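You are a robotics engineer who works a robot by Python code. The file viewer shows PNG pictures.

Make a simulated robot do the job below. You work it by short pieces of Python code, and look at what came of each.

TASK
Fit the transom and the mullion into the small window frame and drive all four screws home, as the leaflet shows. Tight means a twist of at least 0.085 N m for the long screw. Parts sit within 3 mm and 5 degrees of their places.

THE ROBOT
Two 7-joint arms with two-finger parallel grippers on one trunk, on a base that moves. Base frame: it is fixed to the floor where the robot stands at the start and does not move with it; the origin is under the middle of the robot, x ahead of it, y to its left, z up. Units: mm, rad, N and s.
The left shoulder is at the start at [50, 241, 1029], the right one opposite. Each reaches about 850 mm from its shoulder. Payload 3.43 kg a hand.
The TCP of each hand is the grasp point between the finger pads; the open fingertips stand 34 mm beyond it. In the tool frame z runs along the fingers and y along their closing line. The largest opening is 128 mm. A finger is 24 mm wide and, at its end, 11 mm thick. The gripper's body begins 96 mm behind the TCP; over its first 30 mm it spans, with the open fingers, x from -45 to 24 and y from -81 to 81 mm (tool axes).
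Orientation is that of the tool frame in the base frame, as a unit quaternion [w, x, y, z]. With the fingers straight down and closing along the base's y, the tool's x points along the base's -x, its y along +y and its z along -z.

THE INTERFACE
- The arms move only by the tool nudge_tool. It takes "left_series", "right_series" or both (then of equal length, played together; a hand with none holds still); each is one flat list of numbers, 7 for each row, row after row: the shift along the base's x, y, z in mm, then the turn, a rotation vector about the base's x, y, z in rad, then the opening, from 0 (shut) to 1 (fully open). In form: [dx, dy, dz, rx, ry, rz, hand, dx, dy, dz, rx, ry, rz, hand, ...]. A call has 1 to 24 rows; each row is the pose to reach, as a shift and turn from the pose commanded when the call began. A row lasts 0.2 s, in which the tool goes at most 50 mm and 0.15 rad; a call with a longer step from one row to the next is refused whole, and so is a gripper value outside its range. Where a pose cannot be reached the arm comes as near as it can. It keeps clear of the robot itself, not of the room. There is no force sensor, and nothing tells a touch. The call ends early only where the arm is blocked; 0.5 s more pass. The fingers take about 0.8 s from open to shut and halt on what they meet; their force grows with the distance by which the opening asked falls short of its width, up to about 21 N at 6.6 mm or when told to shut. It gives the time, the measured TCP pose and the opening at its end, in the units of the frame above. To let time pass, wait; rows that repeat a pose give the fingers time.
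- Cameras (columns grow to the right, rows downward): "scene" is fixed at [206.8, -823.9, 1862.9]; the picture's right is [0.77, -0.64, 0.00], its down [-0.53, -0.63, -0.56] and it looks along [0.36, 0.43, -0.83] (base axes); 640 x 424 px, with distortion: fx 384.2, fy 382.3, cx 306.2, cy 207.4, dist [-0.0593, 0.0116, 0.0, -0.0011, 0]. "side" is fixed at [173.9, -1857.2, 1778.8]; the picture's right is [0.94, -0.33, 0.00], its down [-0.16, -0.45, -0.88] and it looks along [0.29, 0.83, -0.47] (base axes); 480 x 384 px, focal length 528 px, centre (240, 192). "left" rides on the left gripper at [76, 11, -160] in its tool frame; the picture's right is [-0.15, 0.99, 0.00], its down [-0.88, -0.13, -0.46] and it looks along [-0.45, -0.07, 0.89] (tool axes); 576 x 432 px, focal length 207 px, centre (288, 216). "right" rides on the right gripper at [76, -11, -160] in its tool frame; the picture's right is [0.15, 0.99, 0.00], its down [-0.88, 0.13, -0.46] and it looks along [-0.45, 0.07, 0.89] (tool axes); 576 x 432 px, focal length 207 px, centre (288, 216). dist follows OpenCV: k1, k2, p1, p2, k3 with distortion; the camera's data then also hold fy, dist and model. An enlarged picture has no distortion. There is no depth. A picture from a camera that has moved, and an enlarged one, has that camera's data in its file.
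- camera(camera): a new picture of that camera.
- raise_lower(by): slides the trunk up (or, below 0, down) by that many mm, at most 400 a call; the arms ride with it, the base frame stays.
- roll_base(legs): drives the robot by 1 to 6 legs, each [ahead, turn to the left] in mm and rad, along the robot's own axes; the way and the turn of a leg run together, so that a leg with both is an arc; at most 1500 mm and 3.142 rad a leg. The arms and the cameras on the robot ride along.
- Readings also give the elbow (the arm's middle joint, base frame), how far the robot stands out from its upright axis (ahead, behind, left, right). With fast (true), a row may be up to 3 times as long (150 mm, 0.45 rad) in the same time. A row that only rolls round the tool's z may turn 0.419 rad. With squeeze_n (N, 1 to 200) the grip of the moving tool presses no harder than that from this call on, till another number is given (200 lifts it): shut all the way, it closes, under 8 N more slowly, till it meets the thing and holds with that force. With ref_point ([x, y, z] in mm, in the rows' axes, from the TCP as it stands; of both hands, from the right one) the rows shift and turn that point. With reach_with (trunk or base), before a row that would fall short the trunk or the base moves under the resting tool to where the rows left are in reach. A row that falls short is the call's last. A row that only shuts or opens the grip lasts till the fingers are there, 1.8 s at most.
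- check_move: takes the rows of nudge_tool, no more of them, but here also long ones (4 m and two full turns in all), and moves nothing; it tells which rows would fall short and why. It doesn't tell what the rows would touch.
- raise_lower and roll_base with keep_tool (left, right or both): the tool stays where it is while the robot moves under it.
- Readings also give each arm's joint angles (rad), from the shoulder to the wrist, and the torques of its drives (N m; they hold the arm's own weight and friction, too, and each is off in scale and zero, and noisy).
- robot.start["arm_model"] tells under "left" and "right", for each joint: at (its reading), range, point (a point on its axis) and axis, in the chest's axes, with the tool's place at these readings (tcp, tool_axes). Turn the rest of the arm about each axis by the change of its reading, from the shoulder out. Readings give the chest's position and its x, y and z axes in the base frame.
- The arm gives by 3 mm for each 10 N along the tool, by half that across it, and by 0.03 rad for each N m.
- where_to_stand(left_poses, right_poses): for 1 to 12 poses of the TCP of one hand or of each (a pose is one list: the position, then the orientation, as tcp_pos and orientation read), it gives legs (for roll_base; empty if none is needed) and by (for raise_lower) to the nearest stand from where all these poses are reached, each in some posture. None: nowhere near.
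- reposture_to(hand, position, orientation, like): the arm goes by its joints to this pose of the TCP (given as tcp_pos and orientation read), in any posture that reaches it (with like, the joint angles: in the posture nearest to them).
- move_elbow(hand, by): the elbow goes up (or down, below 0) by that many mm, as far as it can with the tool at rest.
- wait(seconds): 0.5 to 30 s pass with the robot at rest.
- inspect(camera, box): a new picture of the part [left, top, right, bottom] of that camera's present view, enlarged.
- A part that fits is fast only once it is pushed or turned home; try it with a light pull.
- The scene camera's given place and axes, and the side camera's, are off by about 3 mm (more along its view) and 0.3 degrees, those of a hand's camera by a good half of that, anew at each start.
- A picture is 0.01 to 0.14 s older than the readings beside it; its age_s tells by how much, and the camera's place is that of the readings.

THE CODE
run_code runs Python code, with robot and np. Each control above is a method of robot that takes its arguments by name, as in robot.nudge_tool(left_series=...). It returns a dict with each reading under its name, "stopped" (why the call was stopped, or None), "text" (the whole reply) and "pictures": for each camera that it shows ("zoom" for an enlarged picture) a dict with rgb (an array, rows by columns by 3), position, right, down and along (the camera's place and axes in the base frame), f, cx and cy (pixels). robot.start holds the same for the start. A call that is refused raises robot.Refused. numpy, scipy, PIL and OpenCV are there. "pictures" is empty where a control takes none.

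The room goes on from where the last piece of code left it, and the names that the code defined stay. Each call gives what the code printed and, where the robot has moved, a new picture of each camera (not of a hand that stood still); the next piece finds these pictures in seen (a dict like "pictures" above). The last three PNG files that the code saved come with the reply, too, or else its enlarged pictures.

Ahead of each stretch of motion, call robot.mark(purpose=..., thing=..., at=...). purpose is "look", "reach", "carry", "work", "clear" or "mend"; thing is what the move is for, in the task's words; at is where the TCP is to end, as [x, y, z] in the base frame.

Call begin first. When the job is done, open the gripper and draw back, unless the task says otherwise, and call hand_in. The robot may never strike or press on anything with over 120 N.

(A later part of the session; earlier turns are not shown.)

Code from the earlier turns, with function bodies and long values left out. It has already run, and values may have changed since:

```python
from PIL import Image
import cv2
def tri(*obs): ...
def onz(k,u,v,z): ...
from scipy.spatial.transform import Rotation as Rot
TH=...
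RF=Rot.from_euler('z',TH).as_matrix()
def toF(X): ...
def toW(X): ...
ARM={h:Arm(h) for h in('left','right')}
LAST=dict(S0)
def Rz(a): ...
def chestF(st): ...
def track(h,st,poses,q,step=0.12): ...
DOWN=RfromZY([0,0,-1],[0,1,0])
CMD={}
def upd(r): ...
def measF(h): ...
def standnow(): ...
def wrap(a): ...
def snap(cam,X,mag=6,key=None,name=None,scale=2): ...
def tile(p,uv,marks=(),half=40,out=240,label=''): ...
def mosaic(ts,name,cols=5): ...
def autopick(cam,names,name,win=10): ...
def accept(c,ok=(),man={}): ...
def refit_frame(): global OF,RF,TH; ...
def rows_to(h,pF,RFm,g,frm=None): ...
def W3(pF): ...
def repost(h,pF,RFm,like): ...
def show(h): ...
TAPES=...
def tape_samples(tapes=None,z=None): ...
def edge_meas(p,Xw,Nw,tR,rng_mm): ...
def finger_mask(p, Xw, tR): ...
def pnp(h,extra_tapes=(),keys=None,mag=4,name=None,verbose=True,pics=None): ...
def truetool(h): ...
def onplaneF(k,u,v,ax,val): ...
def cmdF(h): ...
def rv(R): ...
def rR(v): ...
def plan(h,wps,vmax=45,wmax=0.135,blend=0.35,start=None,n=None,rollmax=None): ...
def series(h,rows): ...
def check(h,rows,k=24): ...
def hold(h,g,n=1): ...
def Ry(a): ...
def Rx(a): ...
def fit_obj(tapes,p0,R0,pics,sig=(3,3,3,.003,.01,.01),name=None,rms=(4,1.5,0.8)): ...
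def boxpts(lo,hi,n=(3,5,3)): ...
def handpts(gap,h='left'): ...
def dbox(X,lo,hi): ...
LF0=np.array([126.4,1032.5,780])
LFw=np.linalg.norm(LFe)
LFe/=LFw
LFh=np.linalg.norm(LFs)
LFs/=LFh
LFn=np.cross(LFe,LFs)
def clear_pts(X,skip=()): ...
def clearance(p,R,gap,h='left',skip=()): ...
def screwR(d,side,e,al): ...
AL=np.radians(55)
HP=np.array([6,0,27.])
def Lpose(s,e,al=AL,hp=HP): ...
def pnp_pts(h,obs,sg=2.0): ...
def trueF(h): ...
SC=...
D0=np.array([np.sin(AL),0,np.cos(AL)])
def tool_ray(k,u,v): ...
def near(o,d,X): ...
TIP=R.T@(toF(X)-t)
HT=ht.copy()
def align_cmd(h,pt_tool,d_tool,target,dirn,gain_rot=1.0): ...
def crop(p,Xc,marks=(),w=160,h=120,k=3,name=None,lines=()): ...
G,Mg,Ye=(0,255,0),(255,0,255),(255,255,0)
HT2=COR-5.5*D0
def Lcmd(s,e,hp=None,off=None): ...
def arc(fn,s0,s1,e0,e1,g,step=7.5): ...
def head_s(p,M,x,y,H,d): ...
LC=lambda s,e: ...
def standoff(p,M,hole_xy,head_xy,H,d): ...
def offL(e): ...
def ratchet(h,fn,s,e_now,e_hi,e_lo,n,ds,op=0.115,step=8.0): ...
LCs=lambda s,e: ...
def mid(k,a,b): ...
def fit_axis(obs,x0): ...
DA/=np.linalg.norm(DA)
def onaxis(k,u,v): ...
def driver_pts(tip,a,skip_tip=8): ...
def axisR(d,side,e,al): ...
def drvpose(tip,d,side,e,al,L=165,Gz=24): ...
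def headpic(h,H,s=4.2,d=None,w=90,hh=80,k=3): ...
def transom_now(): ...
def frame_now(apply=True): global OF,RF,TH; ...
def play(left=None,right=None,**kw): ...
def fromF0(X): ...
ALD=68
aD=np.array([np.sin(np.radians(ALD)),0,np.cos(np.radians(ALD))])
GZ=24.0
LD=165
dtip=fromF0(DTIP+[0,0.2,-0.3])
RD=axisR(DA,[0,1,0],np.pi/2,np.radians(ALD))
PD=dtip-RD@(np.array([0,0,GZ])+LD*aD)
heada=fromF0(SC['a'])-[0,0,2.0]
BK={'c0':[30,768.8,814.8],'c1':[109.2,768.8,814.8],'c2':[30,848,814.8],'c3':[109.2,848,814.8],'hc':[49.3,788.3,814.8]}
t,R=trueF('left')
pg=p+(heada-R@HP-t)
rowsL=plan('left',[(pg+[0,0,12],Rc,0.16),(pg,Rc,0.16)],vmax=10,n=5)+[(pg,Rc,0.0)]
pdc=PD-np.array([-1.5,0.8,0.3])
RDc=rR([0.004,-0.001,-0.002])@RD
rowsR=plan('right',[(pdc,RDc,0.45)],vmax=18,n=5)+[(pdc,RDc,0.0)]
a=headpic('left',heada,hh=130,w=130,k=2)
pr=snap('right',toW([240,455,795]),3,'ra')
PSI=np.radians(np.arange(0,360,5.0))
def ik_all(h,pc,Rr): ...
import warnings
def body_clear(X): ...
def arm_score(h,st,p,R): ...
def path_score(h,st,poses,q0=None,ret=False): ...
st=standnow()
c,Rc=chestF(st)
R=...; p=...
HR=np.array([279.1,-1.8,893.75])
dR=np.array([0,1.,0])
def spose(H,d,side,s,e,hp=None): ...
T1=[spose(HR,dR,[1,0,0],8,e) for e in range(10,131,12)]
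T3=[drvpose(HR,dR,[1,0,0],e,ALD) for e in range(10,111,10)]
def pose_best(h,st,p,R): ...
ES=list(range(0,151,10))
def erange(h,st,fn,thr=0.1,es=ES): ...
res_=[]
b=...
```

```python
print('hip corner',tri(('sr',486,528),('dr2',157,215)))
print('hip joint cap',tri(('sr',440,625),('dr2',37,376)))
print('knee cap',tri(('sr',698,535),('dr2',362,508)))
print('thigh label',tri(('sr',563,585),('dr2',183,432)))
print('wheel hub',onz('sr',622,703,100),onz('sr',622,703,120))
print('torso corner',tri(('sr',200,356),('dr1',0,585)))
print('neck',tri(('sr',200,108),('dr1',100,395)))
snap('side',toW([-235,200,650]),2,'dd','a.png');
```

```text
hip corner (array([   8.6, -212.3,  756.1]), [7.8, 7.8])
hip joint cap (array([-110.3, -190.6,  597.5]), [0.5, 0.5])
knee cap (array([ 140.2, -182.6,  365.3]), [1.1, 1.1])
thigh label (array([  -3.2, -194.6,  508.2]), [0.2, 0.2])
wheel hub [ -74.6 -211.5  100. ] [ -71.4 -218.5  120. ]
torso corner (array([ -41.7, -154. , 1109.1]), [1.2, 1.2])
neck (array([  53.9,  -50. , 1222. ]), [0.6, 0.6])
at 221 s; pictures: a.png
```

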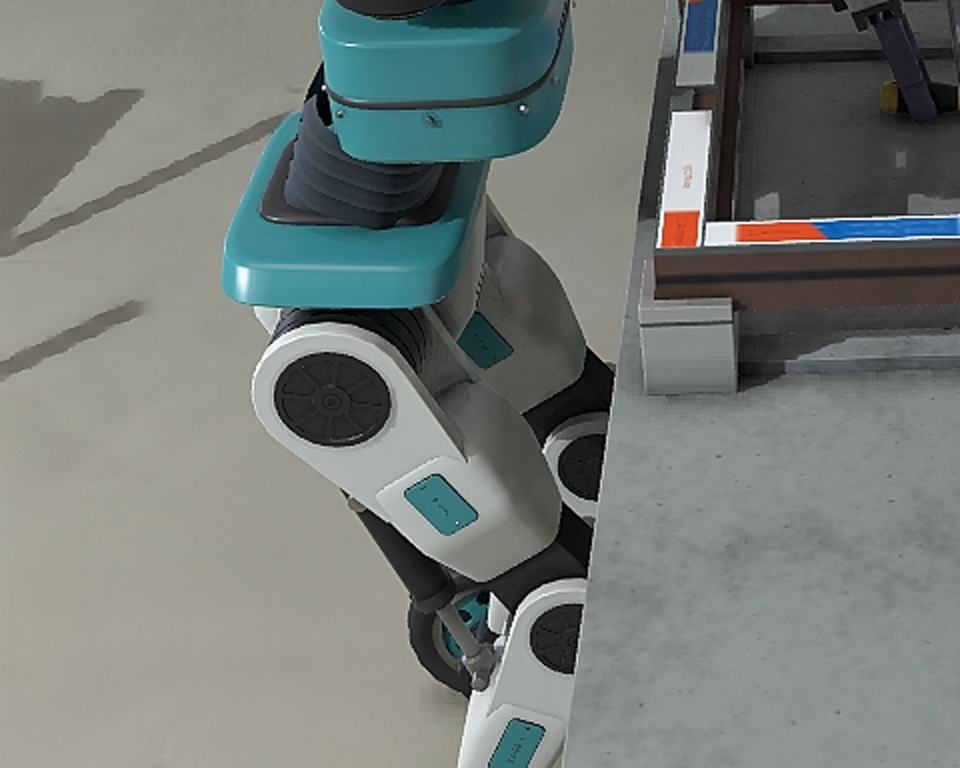

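```python
def T1p(e0,e1): return [spose(HR,dR,[1,0,0],70,70,HP),spose(HR,dR,[1,0,0],12,70,HP)]+[spose(HR,dR,[1,0,0],8,e) for e in np.r_[np.arange(70,e1+1,10),np.arange(e1-10,e0-1,-10)]]
for st in[(-260,200,-85,1130),(-260,150,-85,1130),(-260,150,-90,1130),(-260,100,-85,1130),(-260,100,-85,1180),(-260,150,-85,1225),(-240,-200,-30,1225),(-240,-200,-15,1225),(-240,-150,-30,1225),(-240,-100,-40,1225),(-240,-250,-5,1225),(-240,-250,-20,1180),(-240,50,-60,1180),(-240,100,-70,1160)]:
    print(st,[(e,path_score('left',st,T1p(*e))) for e in((10,120),(20,130),(30,140),(30,130),(40,140))],path_score('right',st,T3))
for cz in(1130,1225):
  for u0,v0 in((-260,150),(-260,100),(-240,-200)):
    print(cz,u0,v0,[(hd,path_score('right',(u0,v0,hd,cz),T3)) for hd in(-5,0,5,10,15,20,30)])
```

```text
(-260, 200, -85, 1130) [((10, 120), -0.08), ((20, 130), 0.02), ((30, 140), -0.04), ((30, 130), 0.11), ((40, 140), -0.04)] -9
(-260, 150, -85, 1130) [((10, 120), -0.04), ((20, 130), 0.08), ((30, 140), 0.06), ((30, 130), 0.2), ((40, 140), 0.06)] -9
(-260, 150, -90, 1130) [((10, 120), 0.01), ((20, 130), 0.16), ((30, 140), 0.09), ((30, 130), 0.23), ((40, 140), 0.09)] -9
(-260, 100, -85, 1130) [((10, 120), -0.03), ((20, 130), 0.13), ((30, 140), 0.14), ((30, 130), 0.23), ((40, 140), 0.15)] -9
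(-260, 100, -85, 1180) [((10, 120), -0.05), ((20, 130), -0.06), ((30, 140), 0.09), ((30, 130), 0.09), ((40, 140), 0.15)] -9
(-260, 150, -85, 1225) [((10, 120), 0.01), ((20, 130), 0.05), ((30, 140), 0.04), ((30, 130), 0.08), ((40, 140), 0.04)] -9
(-240, -200, -30, 1225) [((10, 120), -0.07), ((20, 130), -0.04), ((30, 140), 0.03), ((30, 130), 0.03), ((40, 140), 0.05)] -9
(-240, -200, -15, 1225) [((10, 120), -0.07), ((20, 130), 0.02), ((30, 140), -9), ((30, 130), 0.03), ((40, 140), -9)] -9
(-240, -150, -30, 1225) [((10, 120), -0.08), ((20, 130), -0.0), ((30, 140), -0.0), ((30, 130), 0.06), ((40, 140), -0.0)] -9
(-240, -100, -40, 1225) [((10, 120), -0.08), ((20, 130), -0.0), ((30, 140), 0.05), ((30, 130), 0.06), ((40, 140), 0.06)] -9
(-240, -250, -5, 1225) [((10, 120), -0.0), ((20, 130), -9), ((30, 140), -9), ((30, 130), -9), ((40, 140), -9)] -9
(-240, -250, -20, 1180) [((10, 120), -0.08), ((20, 130), -0.04), ((30, 140), -0.04), ((30, 130), 0.06), ((40, 140), -0.03)] -9
(-240, 50, -60, 1180) [((10, 120), -0.03), ((20, 130), 0.01), ((30, 140), 0.01), ((30, 130), 0.06), ((40, 140), 0.02)] -9
(-240, 100, -70, 1160) [((10, 120), -0.04), ((20, 130), -0.01), ((30, 140), -0.01), ((30, 130), 0.03), ((40, 140), -0.01)] -9
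1130 -260 150 [(-5, -9), (0, 0.25), (5, 0.32), (10, 0.32), (15, 0.22), (20, 0.28), (30, 0.27)]
1130 -260 100 [(-5, 0.14), (0, 0.34), (5, 0.29), (10, 0.24), (15, 0.2), (20, 0.17), (30, 0.15)]
1130 -240 -200 [(-5, 0.21), (0, 0.31), (5, 0.29), (10, 0.24), (15, 0.17), (20, 0.1), (30, -0.03)]
1225 -260 150 [(-5, -9), (0, 0.11), (5, 0.35), (10, 0.47), (15, 0.44), (20, 0.33), (30, 0.41)]
1225 -260 100 [(-5, -9), (0, 0.29), (5, 0.46), (10, 0.42), (15, 0.37), (20, 0.34), (30, 0.31)]
1225 -240 -200 [(-5, 0.03), (0, 0.25), (5, 0.18), (10, 0.14), (15, 0.17), (20, 0.19), (30, 0.15)]
at 221 s; pictures: none, as the robot has not moved
```

```python
stB=(-260,110,-88,1140)
sc,pth=path_score('left',stB,T1p(20,135),ret=True); print(sc)
for q,e in pth[::3]: print(q.round(2),e.round(0))
def tochest(st,p,R):
    c,Rc=chestF(st); return Rc.T@(np.asarray(p)-c),Rc.T@R
def fromchest(st,p,R):
    c,Rc=chestF(st); return Rc@p+c,Rc@R
st=standnow()
pre=spose(HR,dR,[1,0,0],77,70,HP); pc_=fromchest(st,*tochest(stB,pre[0]+[0,0,90],pre[1])); print(pc_[0],pc_[1][:,2],np.linalg.norm(rv(pc_[1]@cmdF('left')[1].T)))
p,Rc=cmdF('left')
rowsL=plan('left',[(p+[0,0,50],Rc,0)],vmax=12)[:-1]+plan('left',[(p+[0,0,75],Rc,0),(pc_[0],pc_[1],0)],start=(p+[0,0,46],Rc,0),vmax=30,wmax=0.14)
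print(len(rowsL),[clearance(a,b,8) for a,b,g in rowsL[::3]])
sc,pth=path_score('left',st,[(a,b) for a,b,g in rowsL],q0=LAST['left_joint angles'],ret=True); print(sc,pth[-1] if pth else None)
pr_,Rr_=cmdF('right'); TIPD=np.array([0,0,GZ])+LD*aD
cR=drvpose([330,290,1010],dR,[1,0,0],35,ALD)
rowsR=plan('right',[(pr_+[-3,0,14],Rr_,0),([160,365,835],Rz(np.radians(66))@Rr_,0),([160,345,985],Rz(np.radians(80))@Rr_,0),(cR[0],cR[1],0)],vmax=32,wmax=0.13,blend=0.25)
print(len(rowsR),[(clearance(a,b,33,'right')[1],clear_pts(driver_pts(a+b@TIPD,b@aD,0))) for a,b,g in rowsR[::2]])
sc,pth=path_score('right',st,[(a,b) for a,b,g in rowsR],q0=LAST['right_joint angles'],ret=True); print(sc,pth[-1] if pth else None)
check('left',rowsL); check('right',rowsR)
Image.fromarray(np.zeros((8,8,3),np.uint8)).save('a.png')
```

```text
0.2
[-0.37  2.14 -0.19  1.96  1.82 -1.54  0.42] [ 249.   -0. 1285.]
[ 0.09  2.08 -0.61  2.04  1.82 -1.55  0.22] [ 259.   74. 1281.]
[-0.08  2.08 -0.66  1.66  2.24 -1.57 -0.47] [ 261.   51. 1278.]
[-0.42  2.11 -0.6   1.43  2.54 -1.62 -0.86] [ 257.    3. 1269.]
[ 0.23  2.   -0.73  1.86  1.94 -1.65 -0.07] [ 270.   91. 1256.]
[-0.12  2.13 -0.46  2.18  1.69 -1.53  0.56] [ 251.   41. 1294.]
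[-0.74  2.27 -0.07  2.27  1.53 -1.63  1.27] [ 226.  -71. 1273.]
[  -6.515  826.637 1006.699] [-0.564  0.299 -0.77 ] 1.7378559605715604
20 [((-8.1, 'block'), (16.7, 'block')), ((25.6, 'block'), (49.9, 'block')), ((64.1, 'block'), (89.4, 'block')), ((77.4, 'block'), (114.7, 'block')), ((97.4, 'block'), (139.5, 'block')), ((113.8, 'block'), (151.5, 'block')), ((136.5, 'block'), (162.1, 'block'))]
-0.4 (array([-0.07 ,  1.779,  0.062,  1.935,  1.669, -2.176,  0.421]), array([-159.752,  845.349, 1209.14 ]))
25 [((35.0, 'T'), (4.3, 'table')), ((36.8, 'T'), (12.2, 'table')), ((41.9, 'T'), (13.2, 'table')), ((44.4, 'T'), (14.2, 'table')), ((44.5, 'T'), (15.2, 'table')), ((48.1, 'F'), (35.9, 'table')), ((66.3, 'T'), (46.8, 'T')), ((93.8, 'T'), (66.6, 'T')), ((99.9, 'T'), (65.0, 'T')), ((100.7, 'T'), (58.8, 'T')), ((86.7, 'T'), (66.0, 'T')), ((85.4, 'T'), (79.2, 'T')), ((87.0, 'T'), (88.8, 'T'))]
0.16 (array([ 1.774,  1.16 , -1.792,  2.184, -2.279,  0.713, -0.377]), array([ -42.251, -216.104, 1169.698]))
check left left hand would fall short: row 16, 17, 18, 19, 20 (row 16: joint 1, 6 at its end (1 is at the shoulder); short by 9.0 mm and 0.14 rad; another posture of the arm reaches the last pose; with reach_with the robot looks for a place from which the rows are in reach)
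check right every row is in reach
at 221 s; pictures: scene, side, a.png
```

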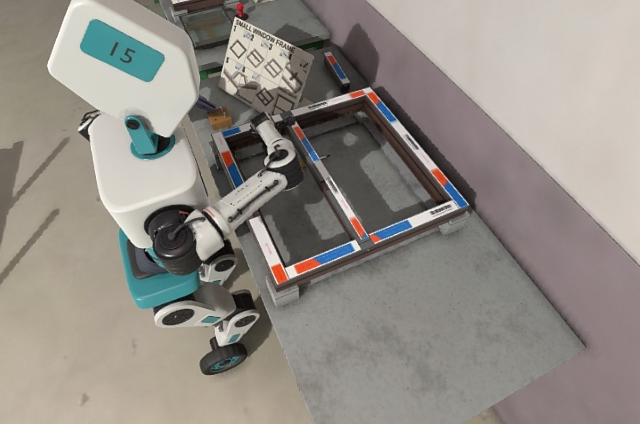

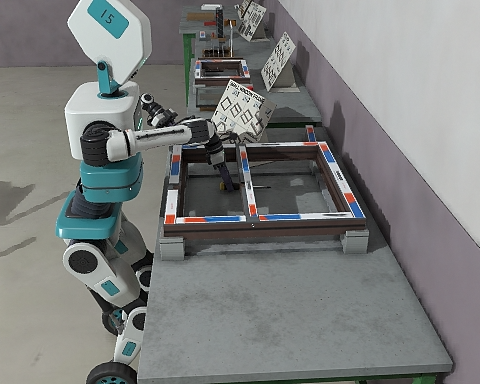

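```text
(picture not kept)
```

```python
for e,up in((45,60),(35,70),(55,55)):
    pre=spose(HR,dR,[1,0,0],77,e,HP); pc_=fromchest(st,*tochest(stB,pre[0]+[0,0,up],pre[1]))
    rowsL=plan('left',[(p+[0,0,50],Rc,0)],vmax=12)[:-1]+plan('left',[(p+[0,0,75],Rc,0),(pc_[0],pc_[1],0)],start=(p+[0,0,46],Rc,0),vmax=30,wmax=0.14)
    sc,pth=path_score('left',st,[(a,b) for a,b,g in rowsL],q0=LAST['left_joint angles'],ret=True); print(e,up,len(rowsL),pc_[0],sc,pth[-1],pose_best('left',st,*pc_),clearance(*pc_,8))
    check('left',rowsL)
Image.fromarray(np.zeros((8,8,3),np.uint8)).save('a.png')
```

```text
45 60 22 [ -6.737 819.822 972.356] -0.28 (array([-0.778,  1.803,  0.561,  2.099,  1.44 , -2.231,  0.861]), array([-114.756,  841.618, 1191.722])) 0.2561438664364686 ((109.8, 'block'), (117.5, 'L'))
check left left hand would fall short: row 17, 18, 19, 20, 21, 22 (row 17: joint 1, 6 at its end (1 is at the shoulder); short by 3.0 mm and 0.087 rad; another posture of the arm reaches the last pose; with reach_with the robot looks for a place from which the rows are in reach)
35 70 22 [ -6.805 817.731 979.862] -0.25 (array([-0.692,  2.029,  0.315,  2.127,  1.522, -2.105,  1.049]), array([ -78.425,  817.74 , 1243.152])) 0.2115752168102738 ((119.3, 'block'), (102.5, 'L'))
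check left left hand would fall short: row 17, 18, 19, 20, 21, 22 (row 17: joint 1, 6 at its end (1 is at the shoulder); short by 5.0 mm and 0.122 rad; another posture of the arm reaches the last pose; with reach_with the robot looks for a place from which the rows are in reach)
55 55 21 [ -6.656 822.315 969.448] -0.35 (array([-0.362,  2.08 ,  0.004,  2.053,  1.685, -1.84 ,  0.686]), array([-111.872,  813.081, 1279.612])) 0.3164487906388793 ((105.5, 'block'), (121.8, 'block'))
check left left hand would fall short: row 17, 18, 19, 20, 21 (row 17: joint 1, 6 at its end (1 is at the shoulder); short by 6.0 mm and 0.14 rad; another posture of the arm reaches the last pose; with reach_with the robot looks for a place from which the rows are in reach)
at 221 s; pictures: scene, side, a.png
```

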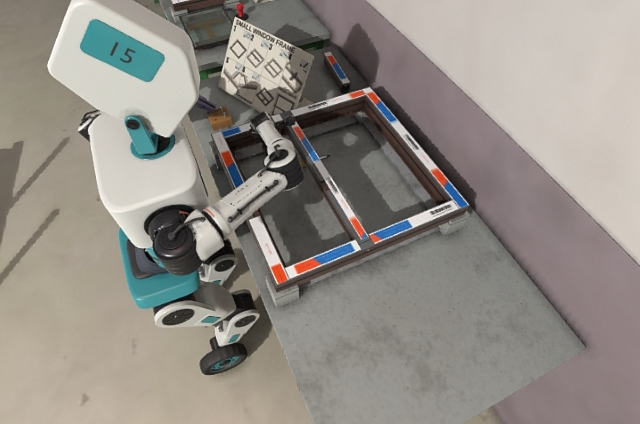

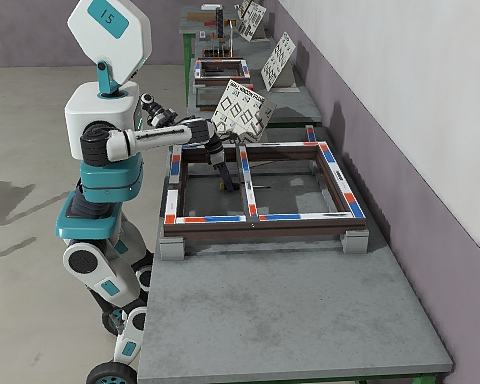

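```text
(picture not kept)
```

```python
def best_q(h,st,p,R,near=None,rad=0.8):
    Q,m,E=arm_score(h,st,p,R); Q=Q.reshape(-1,7); m=m.ravel().copy()
    if near is not None: m=np.minimum(m,0.35)-0.08*np.abs(Q-np.array(near)).max(1)-5*(np.abs(Q-np.array(near)).max(1)>rad)
    i=m.argmax(); return Q[i],m[i]
def jpath(h,st,q0,q1,gap,n=9):
    c,Rc=chestF(st)
    for s in np.linspace(0,1,n):
        t,R,pts,_=ARM[h].fk(np.array(q0)*(1-s)+np.array(q1)*s,True); print((Rc@t+c).round(0),(Rc@R[:,2]).round(2),(Rc@pts[3]+c).round(0),clearance(Rc@t+c,Rc@R,gap,h))
pre=spose(HR,dR,[1,0,0],77,70,HP); pc_=fromchest(st,*tochest(stB,pre[0]+[0,0,65],pre[1]))
q1,m=best_q('left',st,*pc_,near=[-0.37,2.14,-0.19,1.96,1.82,-1.54,0.42],rad=0.4); print(q1,m)
q0=track('left',st,[(p+[0,0,40],Rc),(p+[0,0,90],Rc)],LAST['left_joint angles'])[-1][0]; print(q0)
jpath('left',st,q0,q1,8)
```

```text
[-0.215  2.235 -0.215  1.943  1.93  -1.64   0.328] 0.3184525703490433
[-0.885  0.689  1.303  1.839  1.963 -1.421 -1.066]
[ 36. 839. 945.] [ 0.71 -0.41 -0.57] [-356.  754.  997.] ((78.6, 'block'), (102.8, 'block'))
[ 84. 781. 939.] [ 0.54 -0.55 -0.63] [-309.  793. 1012.] ((68.4, 'block'), (94.1, 'block'))
[107. 731. 931.] [ 0.34 -0.61 -0.72] [-263.  822. 1037.] ((73.4, 'block'), (86.7, 'block'))
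[110. 698. 920.] [ 0.13 -0.57 -0.81] [-219.  842. 1072.] ((45.4, 'L'), (71.8, 'L'))
[ 99. 688. 911.] [-0.06 -0.45 -0.89] [-182.  852. 1116.] ((37.6, 'L'), (55.4, 'L'))
[ 81. 700. 906.] [-0.22 -0.27 -0.94] [-153.  851. 1166.] ((45.5, 'jFL'), (62.5, 'L'))
[ 57. 733. 914.] [-0.35 -0.06 -0.93] [-133.  840. 1220.] ((48.9, 'block'), (79.6, 'block'))
[ 28. 778. 939.] [-0.47  0.14 -0.87] [-124.  819. 1273.] ((65.7, 'block'), (102.1, 'block'))
[ -6. 827. 982.] [-0.56  0.3  -0.77] [-125.  789. 1324.] ((115.9, 'block'), (138.5, 'block'))
at 221 s; pictures: none, as the robot has not moved
```

```python
robot.mark(purpose='carry',thing='screw and screwdriver',at=W3(pc_[0]))
rowsL=plan('left',[(p+[0,0,50],Rc,0)],vmax=12)[:-1]+plan('left',[(p+[0,0,135],Rc,0)],start=(p+[0,0,46],Rc,0),vmax=25)
rowsR=plan('right',[(pr_+[-3,0,14],Rr_,0),([160,365,835],Rz(np.radians(66))@Rr_,0),([160,345,985],Rz(np.radians(80))@Rr_,0),(cR[0],cR[1],0)],vmax=32,wmax=0.13,blend=0.25,n=24)
r=play(left=rowsL,right=rowsR); show('left'); show('right')
if not r.get('stopped'):
    jpath('left',standnow(),LAST['left_joint angles'],q1,8,5)
    r=repost('left',pc_[0],pc_[1],q1); show('left')
a=headpic('left',cmdF('left')[0],hh=130,w=130,k=2)
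t,R=trueF('right'); pr=snap('right',toW(t+R@(TIPD-80*aD)),2,'ra'); b=crop(pr,t+R@(TIPD-85*aD),[(t+R@TIPD,G),(t+R@(TIPD-205*aD),G)],w=200,h=400,k=0.65)[0]; Image.fromarray(np.hstack([a,b])).save('a.png')
```

```text
left t=226.4 pos [ 36.2 837.  990.7] gap 8.3 q [-0.83  0.73  1.41  1.86  1.96 -1.53 -0.94] elbow [-343.  761.  999.] | meas-cmd [ 0.3 -1.7  0.3] [-0.005  0.008 -0.001] tq [-2.42, 7.88, 5.59, 2.52, 0.85, 0.42, 0.08] chest [261.7, -108.1, 1146.9]
right t=226.4 pos [ 311.6  116.9 1022.4] gap 32.8 q [ 1.91  1.14 -1.95  2.18 -2.3   0.67 -0.31] elbow [ -42. -211. 1187.] | meas-cmd [-0.2  0.9 -0.4] [-0.004  0.001 -0.003] tq [10.95, -2.75, 7.3, -0.87, -0.63, -0.66, -0.04] chest [261.7, -108.1, 1146.9]
[ 35. 837. 990.] [ 0.7  -0.42 -0.58] [-343.  764.  999.] ((123.4, 'block'), (147.8, 'block'))
[107. 734. 968.] [ 0.34 -0.58 -0.74] [-253.  827. 1044.] ((92.7, 'L'), (123.5, 'block'))
[103. 691. 937.] [-0.05 -0.41 -0.91] [-178.  852. 1125.] ((41.8, 'L'), (70.1, 'L'))
[ 60. 733. 928.] [-0.35 -0.04 -0.94] [-133.  839. 1225.] ((60.1, 'block'), (93.6, 'block'))
[ -6. 827. 983.] [-0.56  0.3  -0.77] [-125.  789. 1326.] ((117.3, 'block'), (139.9, 'block'))
left t=230.3 pos [ -6.7 826.4 982.1] gap 8.3 q [-0.2   2.2  -0.2   1.95  1.9  -1.68  0.35] elbow [-130.  800. 1318.] | meas-cmd [-0.2 -0.2  0.4] [ 0.002 -0.001 -0.003] tq [5.89, 10.14, 3.93, -2.12, -0.03, -0.8, 0.13] chest [262.8, -109.0, 1145.5]
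at 230 s; pictures: scene, right, left, side, a.png
```

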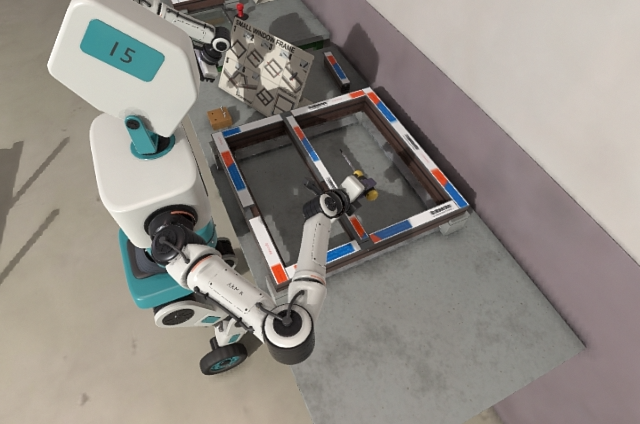

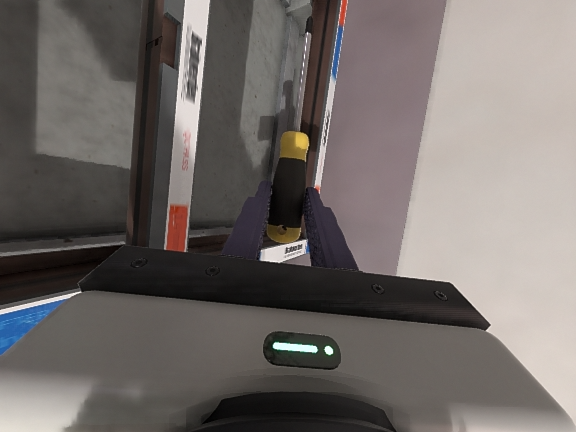

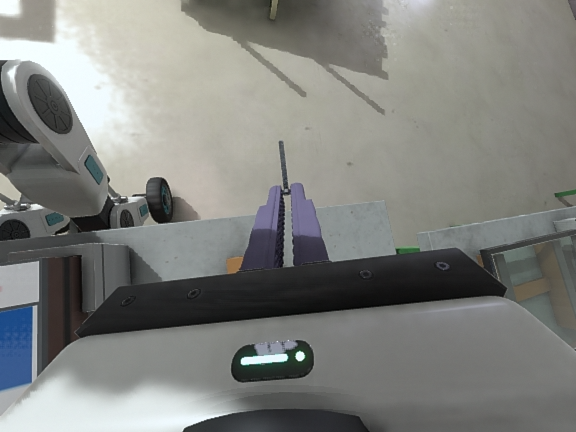

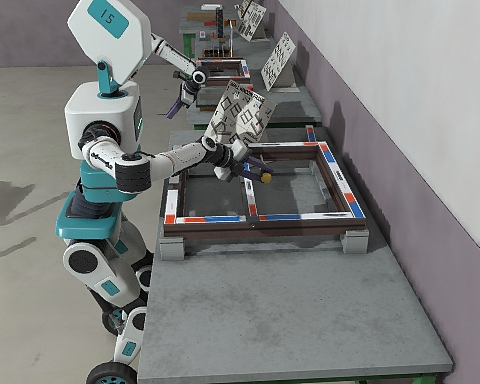

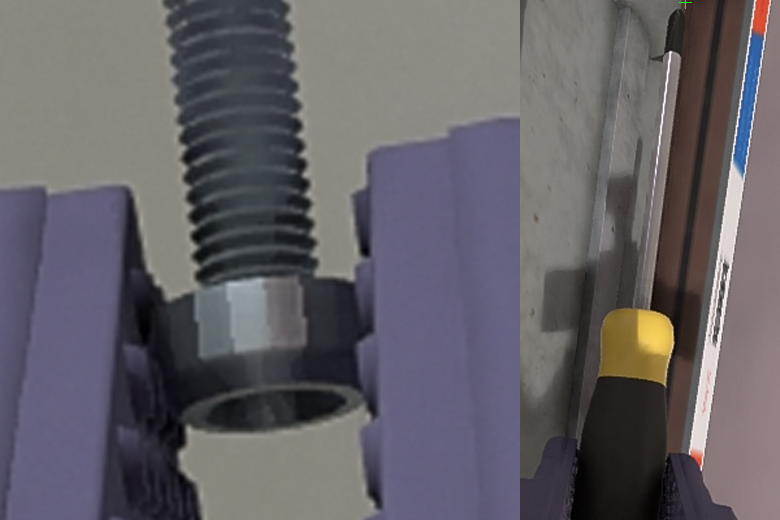

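```python
t,R=trueF('right'); ref_tip=snap('right',toW(t+R@TIPD),6,'rtip0')
def sim_legs(legs,n=8):
    u,v,hd,cz=standnow(); h=np.radians(hd); out=[]
    for a,tn in legs:
        for i in range(n):
            da,dt=a/n,tn/n; u+=da*np.cos(h+dt/2); v+=da*np.sin(h+dt/2); h+=dt; out.append((u,v,np.degrees(h),cz))
    return out
BODY=np.array([[x,y] for x,y in[(10,190),(10,-190),(-190,190),(-190,-190),(-30,195),(-30,-195),(60,195),(60,-195),(135,110),(135,-110),(-280,0),(-280,120),(-280,-120)]],float)
def sweep(legs,extra={}):
    st=standnow(); H={h:tochest(st,*cmdF(h)) for h in('left','right')}; E={h:tochest(st,toF(LAST[h+'_elbow']),np.eye(3))[0] for h in H}; worst={}
    for s in sim_legs(legs):
        c,Rc=chestF(s)
        for h in H:
            p,R=fromchest(s,*H[h]); cl=min(clearance(p,R,LAST[h+'_finger_gap'],h)); worst[h]=min(worst.get(h,(1e9,)),cl)
            el=Rc@E[h]+c; w=p-236*R[:,2]; d=clear_pts(np.array([el*(1-f)+w*f for f in(0,.3,.6)])); worst[h+' arm']=min(worst.get(h+' arm',(1e9,)),(d[0]-55,d[1]))
            if h in extra: worst[h+' load']=min(worst.get(h+' load',(1e9,)),clear_pts(extra[h]@R.T+p))
        worst['body_u']=max(worst.get('body_u',-1e9),round((BODY@Rc[:2,:2].T+c[:2])[:,0].max()))
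    print('end',np.round(s,1),worst)
def roll(legs):
    st=standnow(); H={h:tochest(st,*cmdF(h)) for h in('left','right')}
    r=upd(robot.roll_base(legs=[[float(a),float(b)] for a,b in legs])); st2=standnow(); st2=(*st2[:3],st[3])
    for h in H:
        p,R=fromchest(st2,*H[h]); CMD[h]=(toW(p),RF@R)
    odd=[l for l in r['text'].split('\n') if any(w in l for w in('bump','short','blocked','stopped','backed'))]
    print('stand',np.round(standnow(),1),odd); return r
DRV=np.array([TIPD-aD*s for s in(0,50,100,205)]); SCR=np.array([HP+52*D0])
legs=[[-52,np.radians(-88)],[222,0]]
sweep(legs,{'left':SCR,'right':DRV})
robot.mark(purpose='carry',thing='screw',at=W3(spose(HR,dR,[1,0,0],14,70,HP)[0]))
r=roll(legs); show('left'); show('right')
```

```text
end [-258.7  111.8  -87.9 1145.5] {'left': (33.9, 'R'), 'left arm': (260.3, 'R'), 'left load': (54.2, 'L'), 'right': (69.7, 'R'), 'right arm': (225.7, 'F'), 'right load': (100.0, 'R'), 'body_u': -62}
stand [-260.6  112.8  -88.  1146.6] []
left t=236.1 pos [269.  -98.3 982.9] gap 8.3 q [-0.2   2.21 -0.2   1.95  1.91 -1.66  0.34] elbow [ 235.   23. 1320.] | meas-cmd [-3.2 -2.   1.2] [-0.002 -0.002 -0.009] tq [6.32, 9.69, 4.14, -2.56, 0.07, -0.82, 0.07] chest [186.2, -280.5, 1146.6]
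right t=236.1 pos [-432.2 -434.4 1023. ] gap 32.8 q [ 1.93  1.14 -1.97  2.19 -2.31  0.66 -0.3 ] elbow [-773.  -89. 1188.] | meas-cmd [-4.5  3.4  0.2] [-0.004 -0.001 -0.008] tq [10.45, -2.4, 7.27, -1.05, -0.43, -0.8, -0.04] chest [186.2, -280.5, 1146.6]
at 236 s; pictures: scene, right, left, side, 460_zoom.png
```

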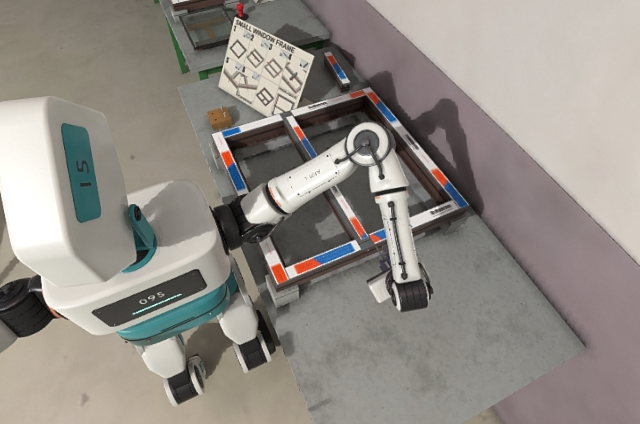

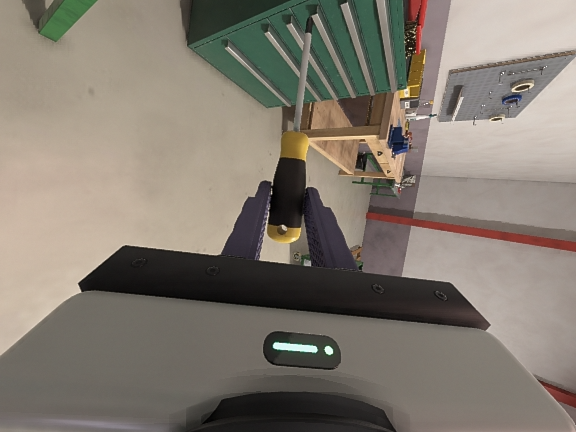

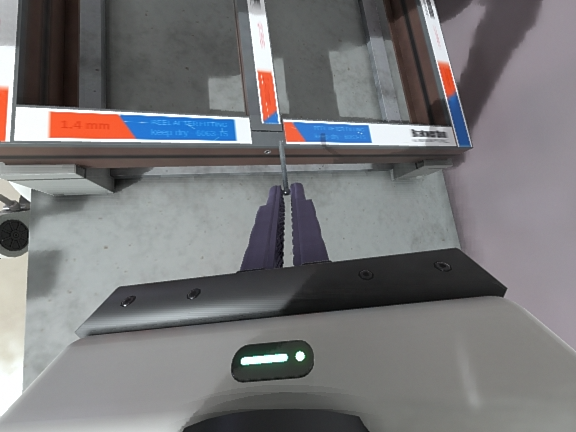

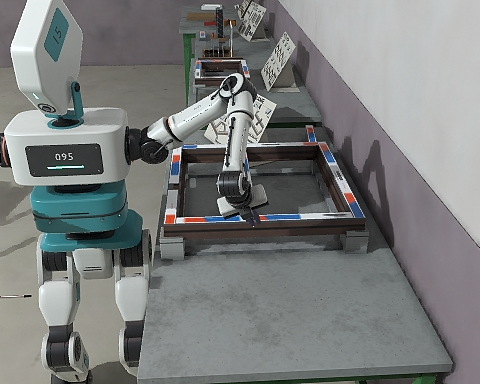

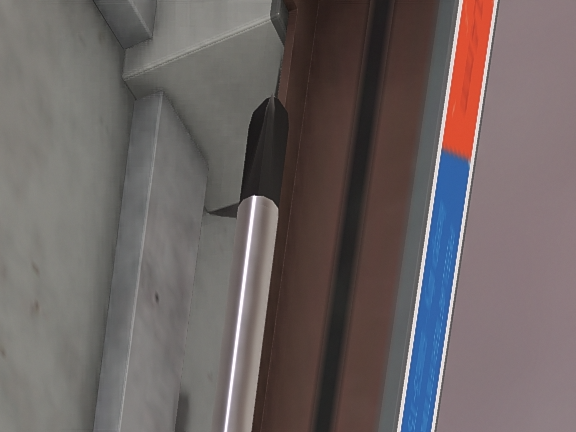

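```python
frame_now(); TAPES[7]=(278.5-5.95,278.5+18.0,308.6-280.25,308.6+280.25,909.5)
pnp('left'); print(LAST['chest axes'],LAST['robot x, y, heading'])
def resync(h,off=(0,0,0),offr=(0,0,0)):
    t,R=trueF(h); CMD[h]=(toW(t-np.array(off)),RF@rR(-np.array(offr,float))@R)
resync('left')
t,R=trueF('left')
def screw_tiles(h,tip,ht,cams=('scene','side'),name='a.png'):
    t,R=trueF(h); ts=[]; out={}
    for c in(h,)+tuple(cams):
        for nm,X in(('tip',tip),('head',ht)):
            Xf=t+R@X; p=snap(c,toW(Xf),6); half=50 if c==h else 25
            im,M=crop(p,Xf,[(Xf,G)],w=half,h=half,k=150/half); cv2.putText(im,c+' '+nm,(3,14),cv2.FONT_HERSHEY_SIMPLEX,0.45,(255,255,0),1); ts.append(im); out[c,nm]=(p,M)
    n=len(ts)//2; mosaic(ts[0::2]+ts[1::2],name,n); return out
def uvof(pm,x,y): return (pm[0]['key'],*np.linalg.solve(pm[1][:,:2],np.array([x%300,y%300],float)-pm[1][:,2]))
ST=screw_tiles('left',TIP,HT)
```

```text
obj [320.11 307.83   0.  ] [ 0.     0.    -0.001] sd [0.03 0.03 0.01] [0. 0. 0.] [('scene', 157, 0.18), ('scene', 301, 0.43), ('scene', 194, 0.2), ('scene', 238, 0.24), ('scene', 295, 0.5), ('scene', 249, 0.2), ('scene', 63, 0.19), ('side', 113, 0.32), ('side', 229, 0.24), ('side', 242, 0.19)]
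pnp left N 955 med 0.32 pn [-0.29 -0.23  1.07] [-0.     0.001  0.   ] sd [0.08 0.06 0.12] [0.001 0.    0.   ]
   true [269.33 -98.09 982.93] true-meas [0.22 0.05 0.03] [-0.001 -0.    -0.001] true-cmd [-2.93 -1.91  1.23] [-0.003 -0.002 -0.01 ]
[[-0.2373, -0.9714, -0.0003], [0.9714, -0.2373, 0.0], [-0.0001, -0.0003, 1.0]] [184.9, -284.1, -1.804]
at 236 s; pictures: a.png
```

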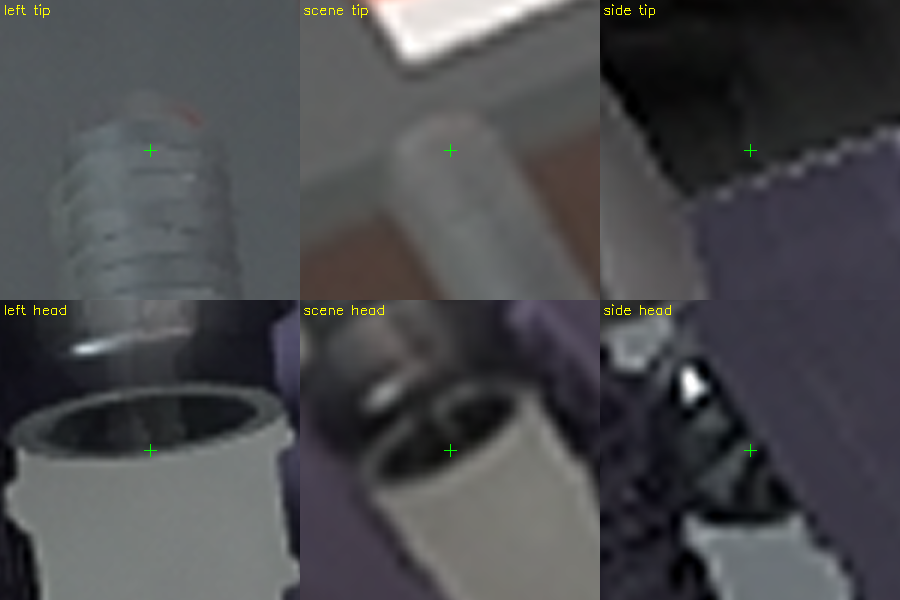

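```python
def standnow():
    c=LAST['chest position']; a=LAST['chest axes'][0]; p=toF([c[0],c[1],0]); return (p[0],p[1],np.degrees(wrap(np.arctan2(a[1],a[0])-TH)),c[2])
HT=near(*tool_ray(*uvof(ST['left','head'],152,421)),HP-2.0*D0); TIP=near(*tool_ray(*uvof(ST['left','tip'],140,125)),HT+53.7*D0); DS=(TIP-HT)/np.linalg.norm(TIP-HT); print(HT,TIP,DS,np.linalg.norm(TIP-HT))
def tip_pose(H,d,side,stand,e):
    R=screwR(d,side,np.radians(e),AL); w=np.cross(DS,D0); R=R@rR(w); return H-np.array(d)*stand-R@TIP,R
pe,Re=tip_pose(HR,dR,[1,0,0],15,105)
rows=plan('left',[(pe,Re,0)],vmax=20,wmax=0.09)
print(path_score('left',standnow(),[(a,b) for a,b,g in rows]+[tip_pose(HR,dR,[1,0,0],-40,105)],q0=LAST['left_joint angles']),[clear_pts(np.array([a+b@TIP])) for a,b,g in rows])
r=play(left=rows); show('left'); pnp('left'); t,R=trueF('left'); print('tip',t+R@TIP,'dir',R@DS)
ST=screw_tiles('left',TIP,HT)
pl=snap('left',toW(HR-dR*8),6,'la'); _,M=crop(pl,HR-dR*8,[(HR,G),(t+R@TIP,Mg)],w=150,h=150,k=2,name='b.png')
```

```text
[ 4.488  0.048 25.904] [48.666  0.573 56.753] [0.82  0.01  0.572] 53.88509144966777
0.32 [(58.2, 'R'), (51.0, 'R'), (41.0, 'R'), (31.6, 'R'), (23.5, 'R'), (18.3, 'R'), (16.7, 'R'), (15.8, 'R'), (15.5, 'R')]
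left t=238.3 pos [284.5 -87.3 911. ] gap 8.3 q [-0.22  1.86 -0.25  1.55  2.04 -1.76 -0.23] elbow [ 283.   44. 1223.] | meas-cmd [ 0.4  1.9 -0.7] [ 0.003  0.001 -0.001] tq [5.75, 12.38, 5.21, -1.59, 0.4, -0.83, 0.11] chest [186.0, -280.8, 1146.6]
pnp left N 849 med 0.26 pn [-0.16  1.13 -0.53] [0.    0.001 0.   ] sd [0.08 0.16 0.19] [0.    0.001 0.001]
   true [284.94 -88.96 911.69] true-meas [ 0.46 -1.69  0.69] [-0.001  0.    -0.002] true-cmd [ 0.88  0.23 -0.06] [ 0.002  0.001 -0.003]
tip [280.177 -16.517 893.834] dir [0.003 1.    0.002]
at 238 s; pictures: scene, left, side, a.png, b.png
```

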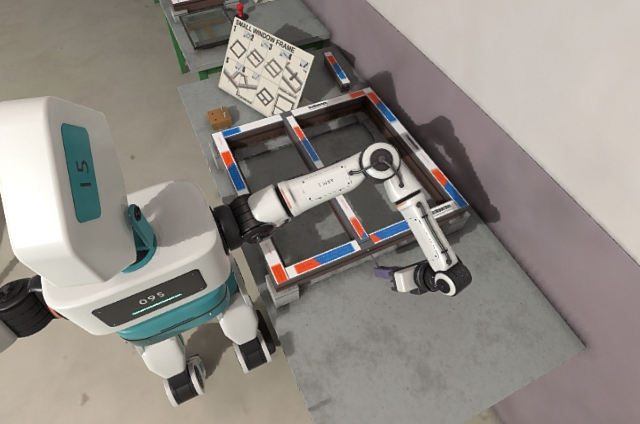

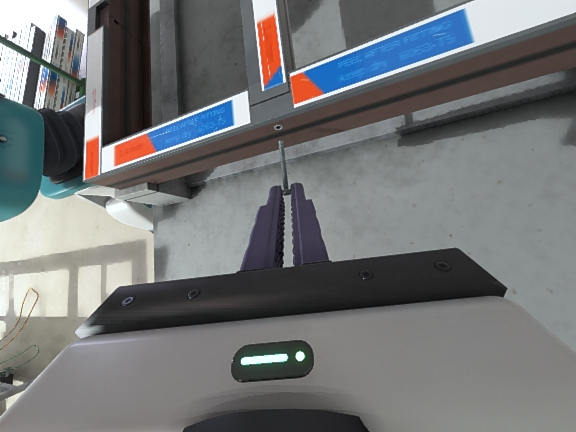

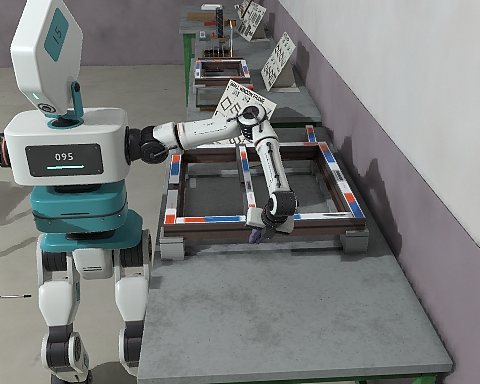

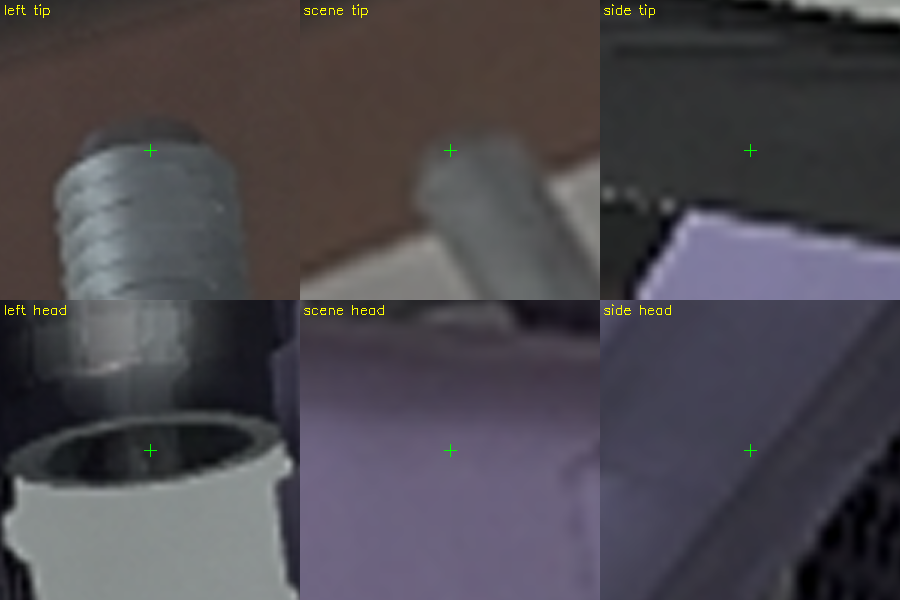

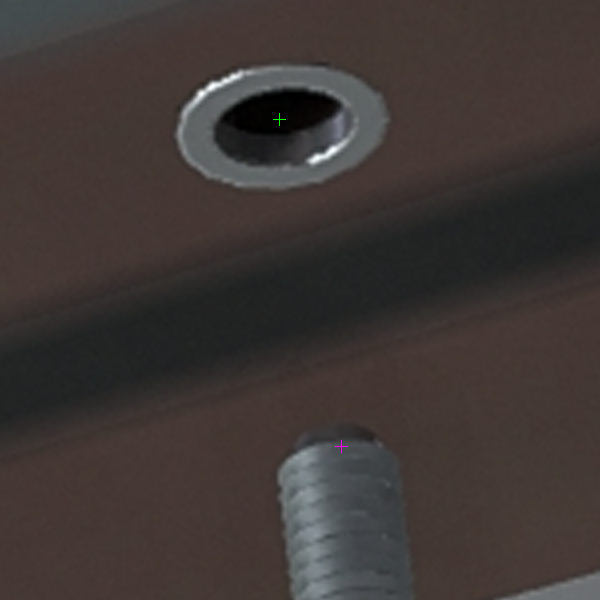

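```python
ps=ST['scene','tip'][0]; im,Ms=crop(ps,HR-dR*8,[(HR,G),(t+R@TIP,Mg)],w=60,h=60,k=6,name='a.png')
def uvM(p,M,x,y): return (p['key'],*np.linalg.solve(M[:,:2],np.array([x,y],float)-M[:,2]))
print(onplaneF(*uvM(pl,M,283,127),2,893.75))
```

```text
[279.22  -2.2  893.75]
at 238 s; pictures: a.png
```

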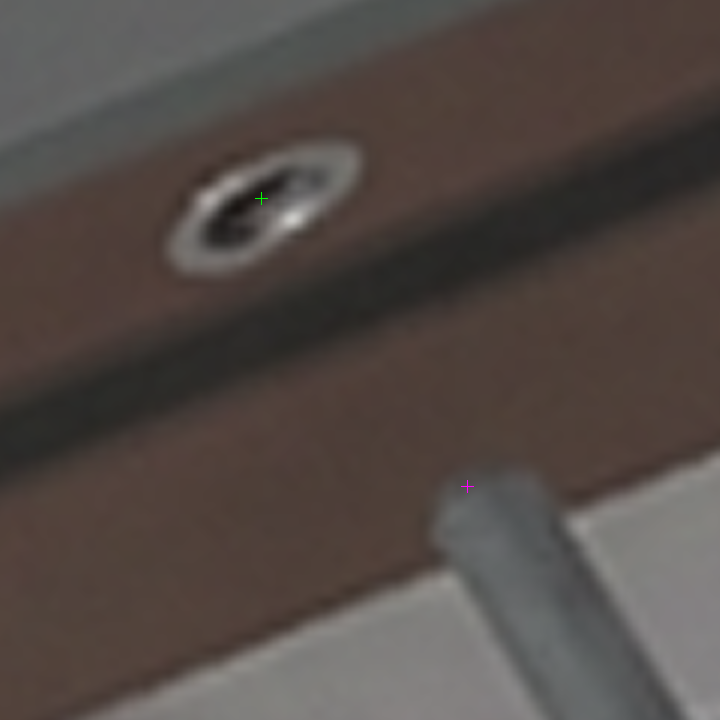

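```python
Xh,e1=tri(uvM(pl,M,283,127),uvM(ps,Ms,265,207)); Xt,e2=tri(uvof(ST['left','tip'],144,151),uvM(ps,Ms,484,490)); print(toF(Xh),e1,toF(Xt),e2)
HR=np.array([279.2,-2.2,893.7]); Xt=HR+(Xt-Xh)@RF; tip_meas=R.T@(Xt-t); print(tip_meas,TIP)
TIP=0.7*tip_meas+0.3*TIP; DS=(TIP-HT)/np.linalg.norm(TIP-HT)
pn_,Rn_=align_cmd('left',TIP,DS,HR-dR*2.5,dR,0.7)
r=play(left=plan('left',[(pn_,Rn_,0)],vmax=6)); show('left'); pnp('left'); t,R=trueF('left'); print('tip',t+R@TIP,'dir',R@DS)
pl=snap('left',toW(HR-dR*8),6,'la'); a,M=crop(pl,HR-dR*2,[(HR,G),(t+R@TIP,Mg),(HR-dR*2.5,Ye)],w=100,h=100,k=3)
ps=snap('scene',toW(HR),6); b,Ms=crop(ps,HR-dR*2,[(HR,G),(t+R@TIP,Mg),(HR-dR*2.5,Ye)],w=37.5,h=37.5,k=8); mosaic([a,b],'a.png',2)
```

```text
[279.176  -2.122 893.5  ] [0.0, 0.0] [280.337 -17.257 894.9  ] [0.1, 0.1]
[48.727  0.415 55.244] [48.666  0.573 56.753]
left t=239.2 pos [283.3 -76.4 909.1] gap 8.3 q [-0.11  1.89 -0.4   1.6   2.06 -1.71 -0.23] elbow [ 280.   52. 1234.] | meas-cmd [ 0.1  0.2 -2.6] [ 0.005 -0.005  0.   ] tq [5.23, 12.89, 4.74, -1.62, 0.33, -0.77, 0.04] chest [186.1, -280.7, 1146.6]
pnp left N 834 med 0.28 pn [0.13 1.36 0.53] [0.    0.002 0.003] sd [0.07 0.14 0.18] [0.    0.001 0.   ]
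   true [283.9  -77.04 910.96] true-meas [ 0.56 -0.66  1.86] [-0.001  0.003  0.003] true-cmd [ 0.68 -0.48 -0.7 ] [ 0.004 -0.002  0.003]
tip [278.644  -5.407 893.197] dir [-0.004  1.     0.008]
at 239 s; pictures: scene, left, side, a.png
```

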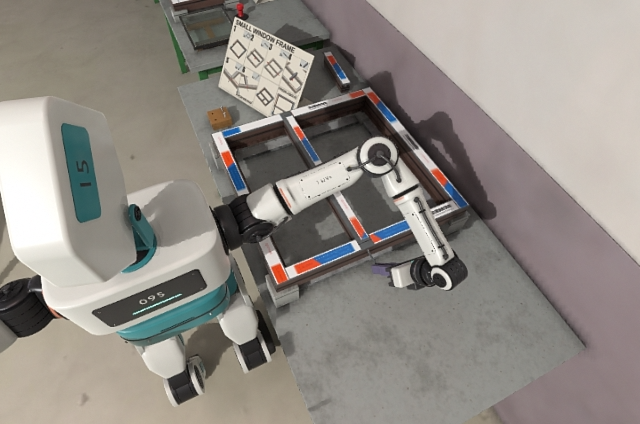

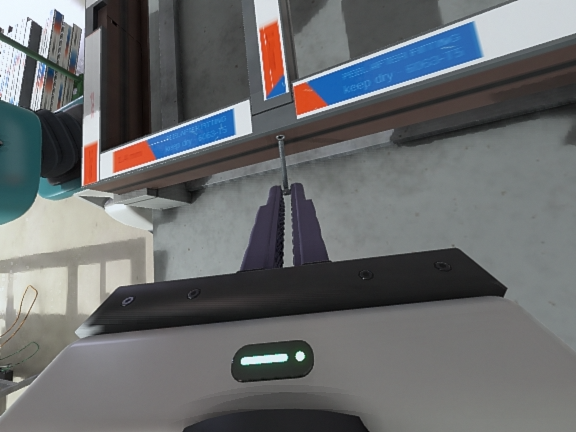

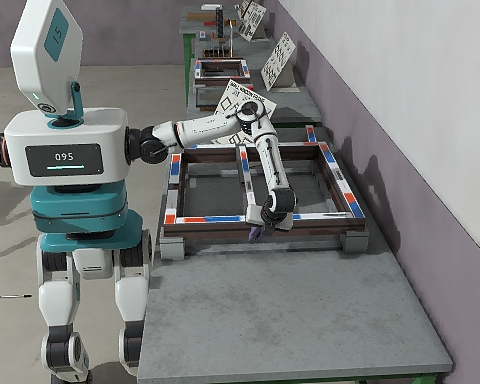

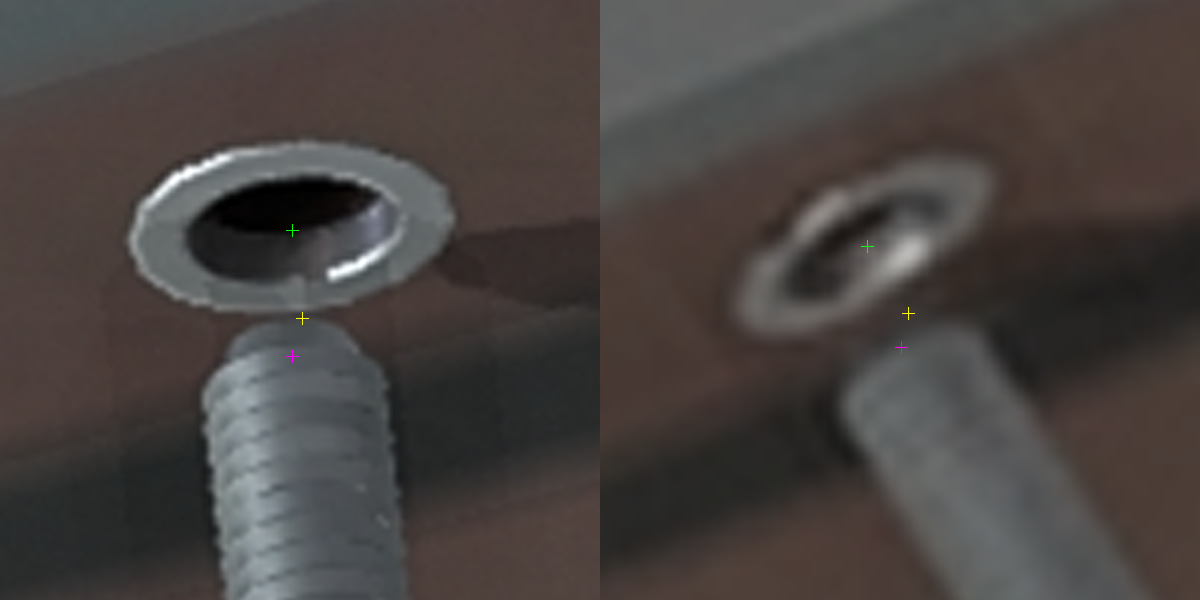

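```python
pn_,Rn_=align_cmd('left',TIP,DS,HR+dR*5,dR,0.3); p,Rc=cmdF('left')
r=play(left=plan('left',[(pn_-dR*6.5,Rn_,0),(pn_,Rn_,0)],vmax=3)); show('left'); pnp('left'); t,R=trueF('left'); print('tip',t+R@TIP,'head',t+R@HT)
pl=snap('left',toW(HR-dR*25),5,'la'); crop(pl,HR-dR*25,[(HR,G),(t+R@HT,Mg)],w=150,h=330,k=1.2,name='a.png');
```

```text
left t=240.4 pos [283.1 -67.7 912.3] gap 8.3 q [-0.05  1.92 -0.48  1.62  2.08 -1.68 -0.26] elbow [ 275.   56. 1246.] | meas-cmd [-0.6  0.6 -0. ] [-0.002 -0.     0.003] tq [5.12, 13.12, 4.69, -1.28, 0.35, -0.73, 0.12] chest [186.1, -280.8, 1146.6]
pnp left N 832 med 0.28 pn [ 0.07 -0.16 -0.01] [-0.     0.001  0.003] sd [0.07 0.12 0.17] [0.    0.001 0.   ]
   true [284.43 -68.38 911.79] true-meas [ 1.29 -0.65 -0.51] [-0.001  0.003  0.001] true-cmd [ 0.73 -0.06 -0.53] [-0.002  0.002  0.003]
tip [279.134   3.109 893.442] head [279.319 -50.213 893.487]
at 240 s; pictures: scene, left, side, a.png
```

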